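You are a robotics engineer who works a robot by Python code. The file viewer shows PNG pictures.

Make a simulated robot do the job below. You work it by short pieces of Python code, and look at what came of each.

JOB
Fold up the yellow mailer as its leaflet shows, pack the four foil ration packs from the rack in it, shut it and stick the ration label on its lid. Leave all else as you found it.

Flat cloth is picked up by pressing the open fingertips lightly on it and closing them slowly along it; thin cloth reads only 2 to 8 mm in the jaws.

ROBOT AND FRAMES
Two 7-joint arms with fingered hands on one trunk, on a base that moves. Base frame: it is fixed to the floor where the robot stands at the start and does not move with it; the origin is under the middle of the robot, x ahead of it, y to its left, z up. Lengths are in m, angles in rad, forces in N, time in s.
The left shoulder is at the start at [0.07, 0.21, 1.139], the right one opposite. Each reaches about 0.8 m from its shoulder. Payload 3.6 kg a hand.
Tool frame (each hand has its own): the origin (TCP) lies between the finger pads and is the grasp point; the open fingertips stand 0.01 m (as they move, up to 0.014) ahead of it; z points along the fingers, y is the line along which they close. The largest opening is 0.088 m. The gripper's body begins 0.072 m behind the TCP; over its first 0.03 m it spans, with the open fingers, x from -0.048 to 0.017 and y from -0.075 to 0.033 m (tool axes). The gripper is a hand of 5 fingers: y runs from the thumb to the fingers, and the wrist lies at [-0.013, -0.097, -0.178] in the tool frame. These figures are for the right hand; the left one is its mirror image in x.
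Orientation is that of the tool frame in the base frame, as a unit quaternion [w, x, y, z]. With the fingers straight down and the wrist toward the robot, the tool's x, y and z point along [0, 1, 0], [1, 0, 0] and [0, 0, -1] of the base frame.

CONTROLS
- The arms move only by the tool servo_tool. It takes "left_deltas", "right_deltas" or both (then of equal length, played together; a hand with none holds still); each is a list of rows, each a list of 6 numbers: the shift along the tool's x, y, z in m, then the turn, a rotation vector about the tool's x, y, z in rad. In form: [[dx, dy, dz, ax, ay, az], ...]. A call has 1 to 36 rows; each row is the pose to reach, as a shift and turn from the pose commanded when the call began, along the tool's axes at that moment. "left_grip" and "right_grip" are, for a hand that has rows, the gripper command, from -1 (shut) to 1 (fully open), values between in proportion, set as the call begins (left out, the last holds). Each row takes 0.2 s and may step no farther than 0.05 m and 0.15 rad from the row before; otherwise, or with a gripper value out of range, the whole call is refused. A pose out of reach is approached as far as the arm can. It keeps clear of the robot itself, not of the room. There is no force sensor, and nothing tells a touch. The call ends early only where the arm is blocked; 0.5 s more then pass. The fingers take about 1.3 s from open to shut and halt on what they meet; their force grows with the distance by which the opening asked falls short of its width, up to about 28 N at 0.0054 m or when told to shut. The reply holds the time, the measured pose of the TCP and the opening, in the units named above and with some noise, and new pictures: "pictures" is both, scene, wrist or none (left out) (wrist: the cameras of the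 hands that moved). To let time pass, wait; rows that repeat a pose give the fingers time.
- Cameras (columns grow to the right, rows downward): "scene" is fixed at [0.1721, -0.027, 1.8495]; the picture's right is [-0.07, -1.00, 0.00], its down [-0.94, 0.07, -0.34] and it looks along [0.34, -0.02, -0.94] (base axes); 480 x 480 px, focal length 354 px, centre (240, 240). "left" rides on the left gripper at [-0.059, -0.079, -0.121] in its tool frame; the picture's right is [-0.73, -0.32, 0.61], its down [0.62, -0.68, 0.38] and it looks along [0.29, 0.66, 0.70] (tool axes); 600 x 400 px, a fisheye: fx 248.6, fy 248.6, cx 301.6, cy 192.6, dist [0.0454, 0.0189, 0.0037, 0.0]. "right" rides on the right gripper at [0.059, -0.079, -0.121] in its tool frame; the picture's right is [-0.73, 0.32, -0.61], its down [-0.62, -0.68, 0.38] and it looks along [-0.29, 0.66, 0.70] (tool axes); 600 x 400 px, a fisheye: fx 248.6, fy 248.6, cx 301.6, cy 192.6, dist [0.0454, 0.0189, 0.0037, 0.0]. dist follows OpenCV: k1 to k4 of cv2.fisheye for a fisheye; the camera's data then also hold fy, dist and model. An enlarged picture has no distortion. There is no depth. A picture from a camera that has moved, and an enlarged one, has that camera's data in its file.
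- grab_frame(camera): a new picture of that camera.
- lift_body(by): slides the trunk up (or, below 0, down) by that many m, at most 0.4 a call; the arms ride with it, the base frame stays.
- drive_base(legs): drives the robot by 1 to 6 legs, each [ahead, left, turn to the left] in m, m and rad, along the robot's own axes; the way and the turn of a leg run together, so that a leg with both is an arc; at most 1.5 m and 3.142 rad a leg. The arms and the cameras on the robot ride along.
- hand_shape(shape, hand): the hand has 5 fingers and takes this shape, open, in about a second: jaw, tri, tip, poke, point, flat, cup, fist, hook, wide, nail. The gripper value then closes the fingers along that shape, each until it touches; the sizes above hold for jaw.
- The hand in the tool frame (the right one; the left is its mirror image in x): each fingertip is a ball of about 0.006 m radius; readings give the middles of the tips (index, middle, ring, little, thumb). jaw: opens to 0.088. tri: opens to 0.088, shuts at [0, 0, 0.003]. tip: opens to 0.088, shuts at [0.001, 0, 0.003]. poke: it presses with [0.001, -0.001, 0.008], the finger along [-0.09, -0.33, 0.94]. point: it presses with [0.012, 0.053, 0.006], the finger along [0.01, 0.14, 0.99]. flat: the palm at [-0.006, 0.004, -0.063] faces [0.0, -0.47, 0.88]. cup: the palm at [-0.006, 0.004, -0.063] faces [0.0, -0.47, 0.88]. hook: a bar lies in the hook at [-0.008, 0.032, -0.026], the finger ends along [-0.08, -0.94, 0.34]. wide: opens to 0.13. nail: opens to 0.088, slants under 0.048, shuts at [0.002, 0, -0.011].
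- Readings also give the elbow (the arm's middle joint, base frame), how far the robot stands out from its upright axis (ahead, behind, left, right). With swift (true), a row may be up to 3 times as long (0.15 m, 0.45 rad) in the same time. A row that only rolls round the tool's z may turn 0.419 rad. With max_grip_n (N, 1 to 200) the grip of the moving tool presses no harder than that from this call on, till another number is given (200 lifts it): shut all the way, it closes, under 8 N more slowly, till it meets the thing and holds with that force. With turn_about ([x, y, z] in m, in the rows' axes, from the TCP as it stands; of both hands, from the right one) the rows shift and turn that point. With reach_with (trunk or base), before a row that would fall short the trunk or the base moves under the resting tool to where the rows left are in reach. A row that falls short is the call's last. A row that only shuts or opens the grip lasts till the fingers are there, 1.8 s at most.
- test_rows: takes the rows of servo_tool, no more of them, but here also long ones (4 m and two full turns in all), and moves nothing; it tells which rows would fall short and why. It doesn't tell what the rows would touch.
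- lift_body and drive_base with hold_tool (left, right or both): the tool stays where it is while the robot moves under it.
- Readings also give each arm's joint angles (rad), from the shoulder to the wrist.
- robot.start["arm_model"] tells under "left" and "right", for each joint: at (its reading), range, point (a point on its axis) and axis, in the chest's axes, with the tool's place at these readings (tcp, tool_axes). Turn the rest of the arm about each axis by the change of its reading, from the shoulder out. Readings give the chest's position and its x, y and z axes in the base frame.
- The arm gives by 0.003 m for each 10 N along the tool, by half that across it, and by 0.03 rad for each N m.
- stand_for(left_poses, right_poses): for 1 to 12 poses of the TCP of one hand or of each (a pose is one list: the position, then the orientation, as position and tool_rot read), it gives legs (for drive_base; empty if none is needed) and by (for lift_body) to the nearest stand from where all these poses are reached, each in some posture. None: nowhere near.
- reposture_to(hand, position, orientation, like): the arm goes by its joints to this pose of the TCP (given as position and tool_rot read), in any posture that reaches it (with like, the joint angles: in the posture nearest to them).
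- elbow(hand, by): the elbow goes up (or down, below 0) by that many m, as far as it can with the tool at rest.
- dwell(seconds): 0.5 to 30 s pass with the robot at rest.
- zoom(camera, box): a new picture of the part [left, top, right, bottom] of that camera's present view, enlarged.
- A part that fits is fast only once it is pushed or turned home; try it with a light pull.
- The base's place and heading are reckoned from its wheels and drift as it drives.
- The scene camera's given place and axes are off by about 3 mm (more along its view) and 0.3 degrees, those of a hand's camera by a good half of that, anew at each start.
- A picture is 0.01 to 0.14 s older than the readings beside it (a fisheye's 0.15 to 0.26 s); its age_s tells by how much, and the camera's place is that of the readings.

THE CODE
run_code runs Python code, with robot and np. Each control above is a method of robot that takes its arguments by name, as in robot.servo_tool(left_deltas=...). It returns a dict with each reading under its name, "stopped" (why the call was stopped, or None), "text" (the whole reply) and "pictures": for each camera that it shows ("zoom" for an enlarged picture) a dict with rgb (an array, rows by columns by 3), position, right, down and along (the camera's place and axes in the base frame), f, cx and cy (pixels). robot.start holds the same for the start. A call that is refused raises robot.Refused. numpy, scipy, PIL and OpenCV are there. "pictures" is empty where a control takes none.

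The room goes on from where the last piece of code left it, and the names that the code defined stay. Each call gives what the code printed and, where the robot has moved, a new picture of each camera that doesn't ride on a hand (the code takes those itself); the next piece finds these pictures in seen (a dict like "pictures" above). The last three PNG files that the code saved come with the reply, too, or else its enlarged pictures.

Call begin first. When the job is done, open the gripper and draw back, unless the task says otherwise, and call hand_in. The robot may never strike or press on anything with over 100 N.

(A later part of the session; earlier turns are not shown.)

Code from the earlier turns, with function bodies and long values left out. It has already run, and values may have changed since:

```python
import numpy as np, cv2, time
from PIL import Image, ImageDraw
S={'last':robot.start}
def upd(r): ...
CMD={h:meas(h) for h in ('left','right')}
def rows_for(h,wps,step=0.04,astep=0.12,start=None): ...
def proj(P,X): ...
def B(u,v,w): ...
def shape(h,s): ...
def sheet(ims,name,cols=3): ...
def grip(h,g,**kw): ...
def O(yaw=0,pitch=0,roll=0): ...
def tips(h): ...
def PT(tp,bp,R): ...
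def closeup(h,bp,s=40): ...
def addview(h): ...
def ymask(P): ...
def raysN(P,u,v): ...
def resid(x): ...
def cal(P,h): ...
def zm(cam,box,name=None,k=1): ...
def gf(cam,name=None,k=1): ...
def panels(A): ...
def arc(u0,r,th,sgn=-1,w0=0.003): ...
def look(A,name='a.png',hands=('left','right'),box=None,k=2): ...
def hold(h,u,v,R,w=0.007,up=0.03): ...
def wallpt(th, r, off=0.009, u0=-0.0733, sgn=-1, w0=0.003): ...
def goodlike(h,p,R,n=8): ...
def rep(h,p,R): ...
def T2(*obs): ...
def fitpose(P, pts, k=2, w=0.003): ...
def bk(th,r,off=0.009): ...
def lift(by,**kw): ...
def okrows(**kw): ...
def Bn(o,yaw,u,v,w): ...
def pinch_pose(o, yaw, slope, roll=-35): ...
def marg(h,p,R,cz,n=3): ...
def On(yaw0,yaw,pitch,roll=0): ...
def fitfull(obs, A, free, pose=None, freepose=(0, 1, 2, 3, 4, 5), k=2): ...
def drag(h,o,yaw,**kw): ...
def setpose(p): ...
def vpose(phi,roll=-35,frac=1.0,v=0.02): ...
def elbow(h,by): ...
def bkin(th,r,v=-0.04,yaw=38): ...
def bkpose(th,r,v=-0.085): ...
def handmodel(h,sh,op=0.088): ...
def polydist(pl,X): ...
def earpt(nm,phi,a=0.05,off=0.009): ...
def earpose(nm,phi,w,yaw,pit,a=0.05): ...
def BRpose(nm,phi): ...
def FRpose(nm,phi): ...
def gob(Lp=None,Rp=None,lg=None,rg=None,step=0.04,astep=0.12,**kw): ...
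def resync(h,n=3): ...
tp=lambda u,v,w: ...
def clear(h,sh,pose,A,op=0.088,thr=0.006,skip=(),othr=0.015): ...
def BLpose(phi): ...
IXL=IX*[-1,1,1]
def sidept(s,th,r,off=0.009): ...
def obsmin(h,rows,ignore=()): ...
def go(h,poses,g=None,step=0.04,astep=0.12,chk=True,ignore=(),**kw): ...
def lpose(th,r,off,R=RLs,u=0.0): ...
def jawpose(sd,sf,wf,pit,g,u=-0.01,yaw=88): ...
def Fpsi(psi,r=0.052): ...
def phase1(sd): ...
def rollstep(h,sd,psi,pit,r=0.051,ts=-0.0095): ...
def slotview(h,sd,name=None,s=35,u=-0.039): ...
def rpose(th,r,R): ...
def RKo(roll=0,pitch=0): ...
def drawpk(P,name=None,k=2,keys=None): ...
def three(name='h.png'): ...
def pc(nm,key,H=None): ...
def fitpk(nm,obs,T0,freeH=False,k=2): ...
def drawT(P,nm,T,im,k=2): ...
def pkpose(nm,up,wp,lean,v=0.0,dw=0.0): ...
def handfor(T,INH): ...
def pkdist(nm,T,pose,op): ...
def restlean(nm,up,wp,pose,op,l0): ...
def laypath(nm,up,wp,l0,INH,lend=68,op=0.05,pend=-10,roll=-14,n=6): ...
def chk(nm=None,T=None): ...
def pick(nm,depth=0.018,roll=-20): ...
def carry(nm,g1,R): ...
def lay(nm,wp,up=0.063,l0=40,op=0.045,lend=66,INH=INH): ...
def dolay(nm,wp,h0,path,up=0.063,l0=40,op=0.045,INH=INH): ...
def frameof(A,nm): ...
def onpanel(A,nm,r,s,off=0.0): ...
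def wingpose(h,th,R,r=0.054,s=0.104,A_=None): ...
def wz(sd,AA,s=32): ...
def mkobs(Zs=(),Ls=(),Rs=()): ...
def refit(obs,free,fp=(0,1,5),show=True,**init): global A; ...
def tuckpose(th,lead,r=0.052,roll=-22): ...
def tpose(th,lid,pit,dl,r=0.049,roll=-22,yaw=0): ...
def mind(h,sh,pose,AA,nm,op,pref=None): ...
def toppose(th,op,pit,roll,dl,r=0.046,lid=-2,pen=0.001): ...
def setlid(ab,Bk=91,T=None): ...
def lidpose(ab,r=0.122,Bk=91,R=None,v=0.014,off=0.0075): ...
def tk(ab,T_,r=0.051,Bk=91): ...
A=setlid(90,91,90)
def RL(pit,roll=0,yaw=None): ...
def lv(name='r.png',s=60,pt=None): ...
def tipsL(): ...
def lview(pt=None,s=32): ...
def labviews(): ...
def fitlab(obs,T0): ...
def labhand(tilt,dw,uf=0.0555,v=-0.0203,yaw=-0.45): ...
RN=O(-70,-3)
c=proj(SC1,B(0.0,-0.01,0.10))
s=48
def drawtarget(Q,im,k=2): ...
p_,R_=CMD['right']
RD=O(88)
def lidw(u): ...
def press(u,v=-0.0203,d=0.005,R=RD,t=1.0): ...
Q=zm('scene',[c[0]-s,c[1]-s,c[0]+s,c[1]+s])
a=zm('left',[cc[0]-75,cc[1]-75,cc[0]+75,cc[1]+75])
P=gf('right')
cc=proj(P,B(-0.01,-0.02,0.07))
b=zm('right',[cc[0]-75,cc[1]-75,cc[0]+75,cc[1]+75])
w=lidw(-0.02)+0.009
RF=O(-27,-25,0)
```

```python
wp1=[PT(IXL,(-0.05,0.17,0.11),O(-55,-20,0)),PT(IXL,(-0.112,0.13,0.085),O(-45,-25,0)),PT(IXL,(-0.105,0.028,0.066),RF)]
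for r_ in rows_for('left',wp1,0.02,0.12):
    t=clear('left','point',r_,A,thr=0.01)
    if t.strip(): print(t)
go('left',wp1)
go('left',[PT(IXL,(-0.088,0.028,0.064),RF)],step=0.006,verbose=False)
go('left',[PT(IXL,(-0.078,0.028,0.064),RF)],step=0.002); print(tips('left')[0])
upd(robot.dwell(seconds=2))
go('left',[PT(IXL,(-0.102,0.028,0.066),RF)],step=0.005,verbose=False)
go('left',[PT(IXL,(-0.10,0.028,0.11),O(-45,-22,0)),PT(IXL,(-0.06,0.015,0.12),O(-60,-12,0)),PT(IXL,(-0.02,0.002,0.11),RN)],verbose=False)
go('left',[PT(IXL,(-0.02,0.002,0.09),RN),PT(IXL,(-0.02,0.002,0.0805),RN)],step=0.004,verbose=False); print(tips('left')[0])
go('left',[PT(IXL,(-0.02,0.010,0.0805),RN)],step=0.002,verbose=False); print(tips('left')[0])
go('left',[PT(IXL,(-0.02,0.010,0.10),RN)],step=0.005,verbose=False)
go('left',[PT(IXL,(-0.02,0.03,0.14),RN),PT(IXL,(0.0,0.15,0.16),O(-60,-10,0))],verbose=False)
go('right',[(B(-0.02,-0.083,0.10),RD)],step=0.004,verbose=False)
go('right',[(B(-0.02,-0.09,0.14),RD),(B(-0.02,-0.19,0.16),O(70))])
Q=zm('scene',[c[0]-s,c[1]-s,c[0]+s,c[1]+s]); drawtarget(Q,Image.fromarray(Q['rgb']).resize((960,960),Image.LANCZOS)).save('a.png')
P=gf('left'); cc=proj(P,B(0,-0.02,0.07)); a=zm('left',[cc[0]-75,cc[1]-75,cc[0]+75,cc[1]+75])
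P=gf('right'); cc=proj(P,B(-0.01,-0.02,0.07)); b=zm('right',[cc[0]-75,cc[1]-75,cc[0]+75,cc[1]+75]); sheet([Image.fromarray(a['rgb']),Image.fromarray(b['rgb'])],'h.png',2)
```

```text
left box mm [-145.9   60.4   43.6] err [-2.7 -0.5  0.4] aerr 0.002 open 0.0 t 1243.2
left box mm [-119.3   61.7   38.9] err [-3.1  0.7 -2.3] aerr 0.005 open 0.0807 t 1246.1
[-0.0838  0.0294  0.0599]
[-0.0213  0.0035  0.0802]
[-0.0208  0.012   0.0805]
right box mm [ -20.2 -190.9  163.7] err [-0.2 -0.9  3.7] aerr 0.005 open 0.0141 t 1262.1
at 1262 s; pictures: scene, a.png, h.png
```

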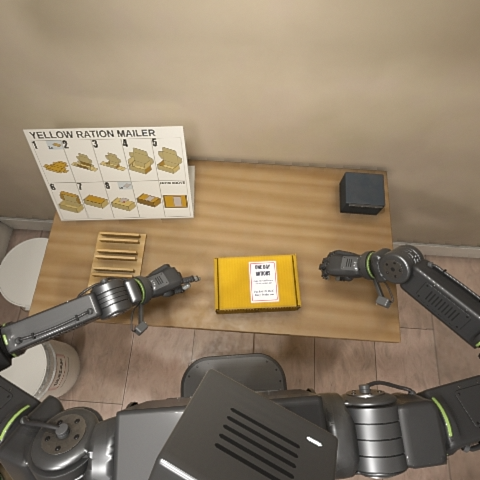

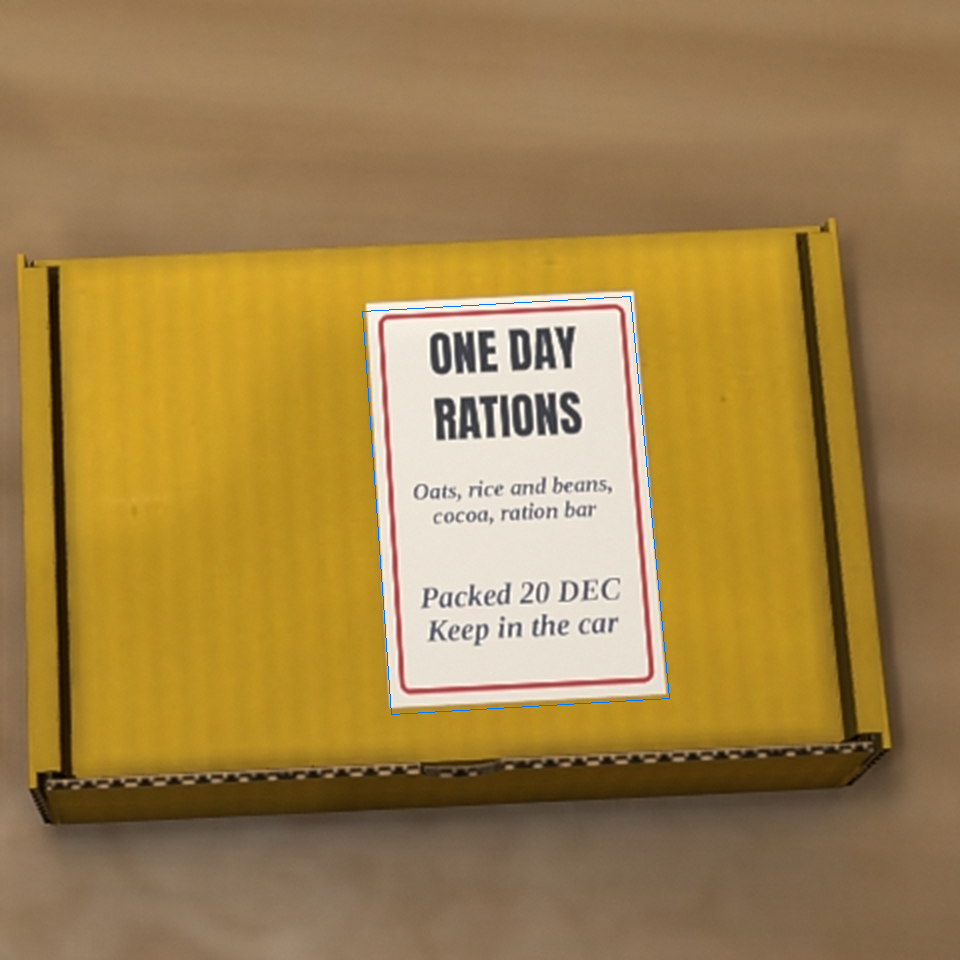

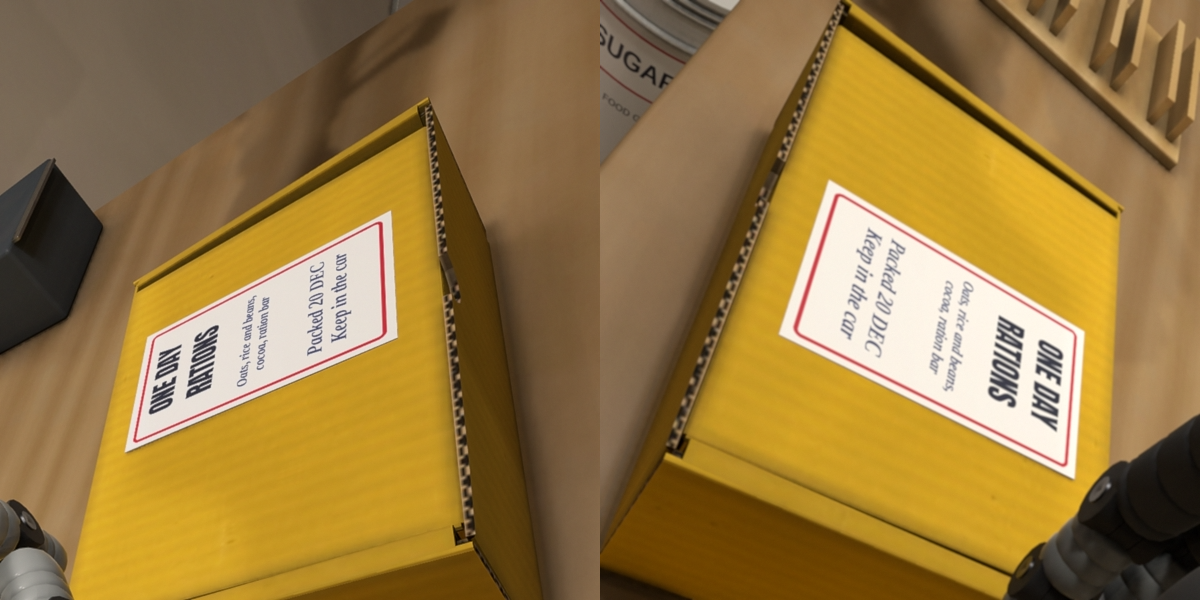

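```python
shape('left','jaw')
gob([(B(-0.04,0.24,0.22),O(-55,-5,0))],[(B(-0.04,-0.25,0.22),O(60,-5,0))],lg=1,rg=1)
Q0=zm('scene',[c[0]-s,c[1]-s,c[0]+s,c[1]+s])
upd(robot.dwell(seconds=25))
Q=zm('scene',[c[0]-s,c[1]-s,c[0]+s,c[1]+s]); print('change',np.abs(cv2.GaussianBlur(Q['rgb'],(5,5),0).astype(int)-cv2.GaussianBlur(Q0['rgb'],(5,5),0)).max())
Image.fromarray(Q['rgb']).resize((960,960),Image.LANCZOS).save('a.png')
now=gf('scene')['rgb']; st=robot.start['pictures']['scene']['rgb']
sheet([Image.fromarray(x[100:360,10:420]).resize((820,520),Image.LANCZOS) for x in (st,now)],'s.png',2)
P=gf('left'); cc=proj(P,B(0,-0.0,0.05)); a=zm('left',[cc[0]-65,cc[1]-65,cc[0]+65,cc[1]+65])
P=gf('right'); cc=proj(P,B(0,-0.0,0.05)); b=zm('right',[cc[0]-65,cc[1]-65,cc[0]+65,cc[1]+65]); sheet([Image.fromarray(a['rgb']),Image.fromarray(b['rgb'])],'h.png',2)
```

```text
left jaw [[-0.0053, 0.0498, 0.0012], [0.0088, 0.0467, 0.0042], [0.0233, 0.0428, 0.0018], [0.0359, 0.0395, -0.012], [-0.0015, -0.0486, 0.0021]] 0.0808 None
left box mm [-43.8 240.9 218.2] err [-3.8  0.9 -1.8] aerr 0.006 open 0.0855 t 1265.1
right box mm [ -41.8 -251.5  221.2] err [-1.8 -1.5  1.2] aerr 0.005 open 0.088 t 1265.1
change 3
at 1290 s; pictures: scene, a.png, s.png, h.png
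```

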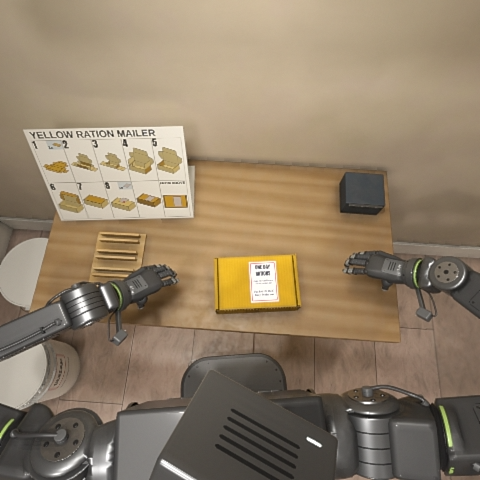

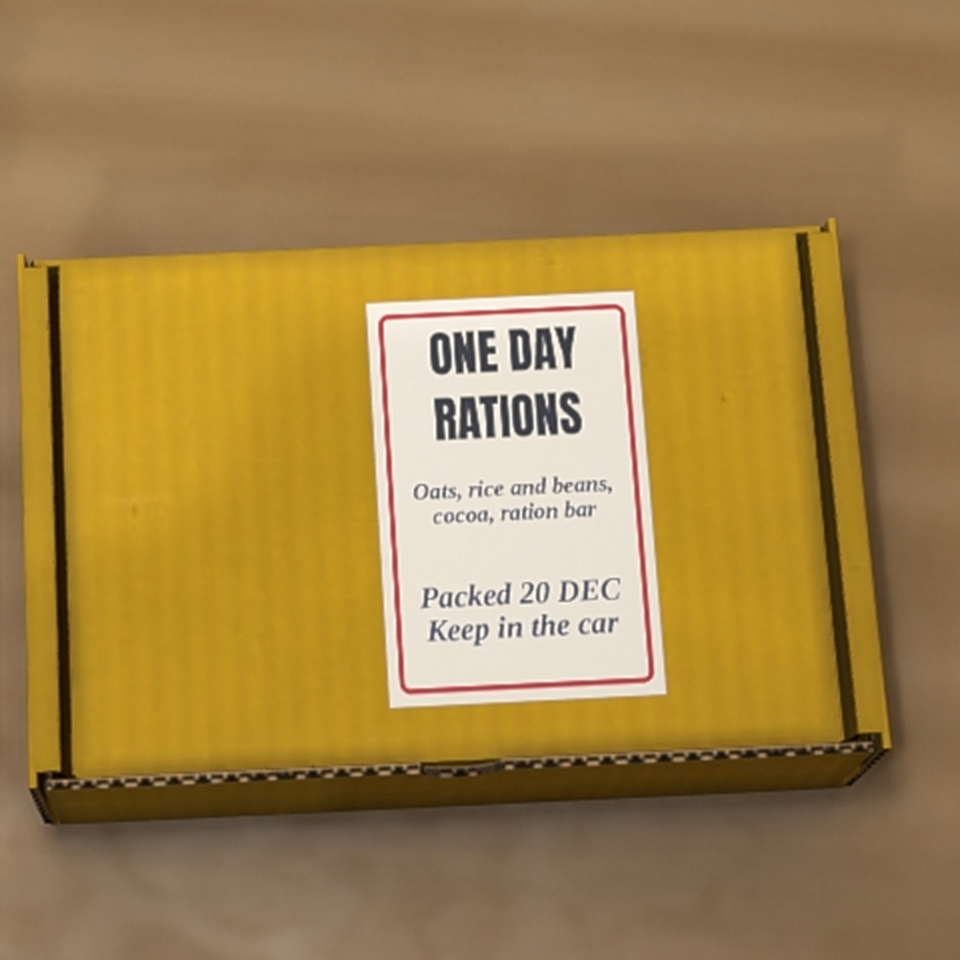

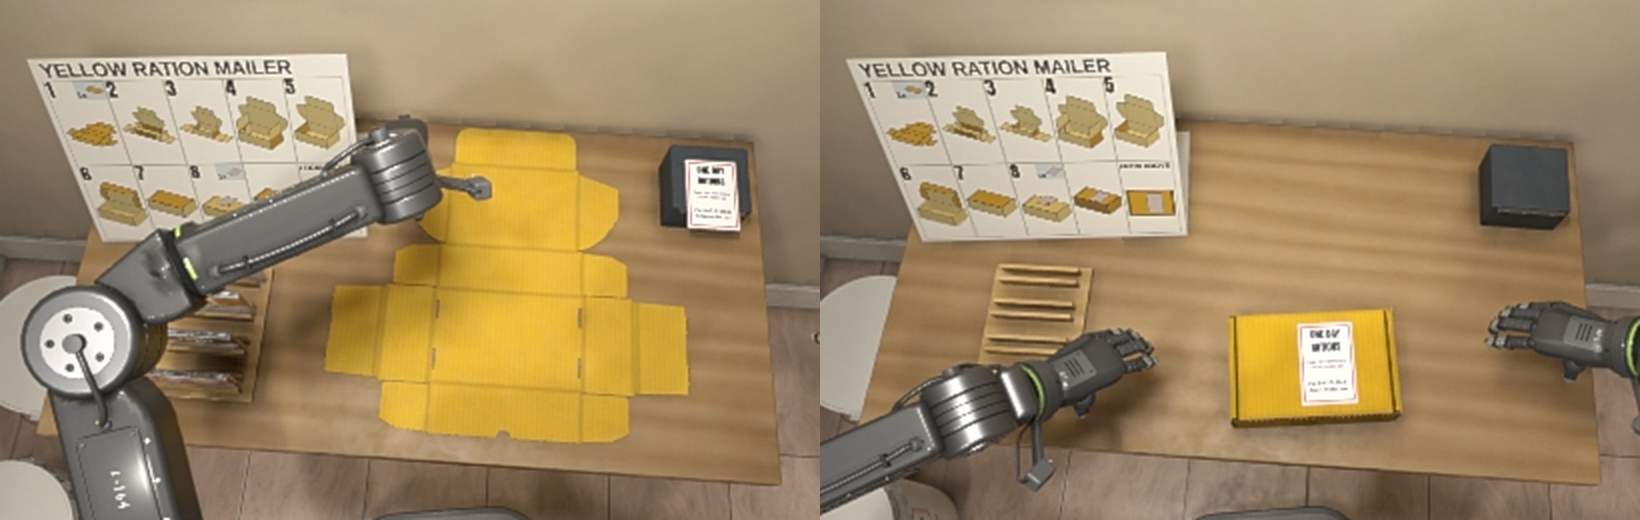

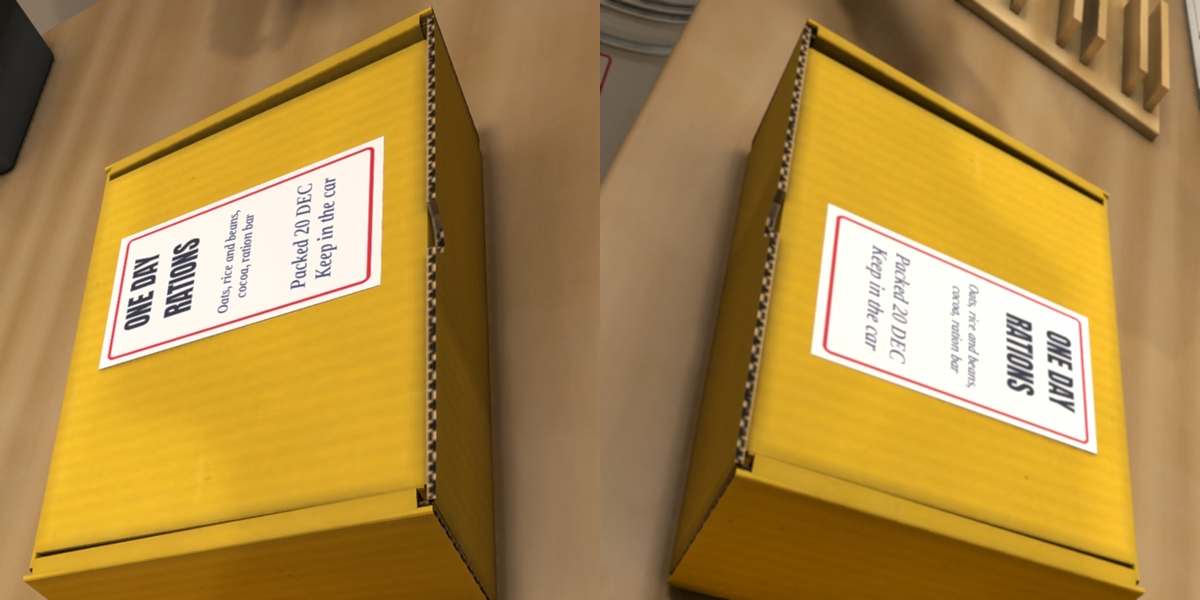

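Request:
hand_in()

```text
Handed in.
```

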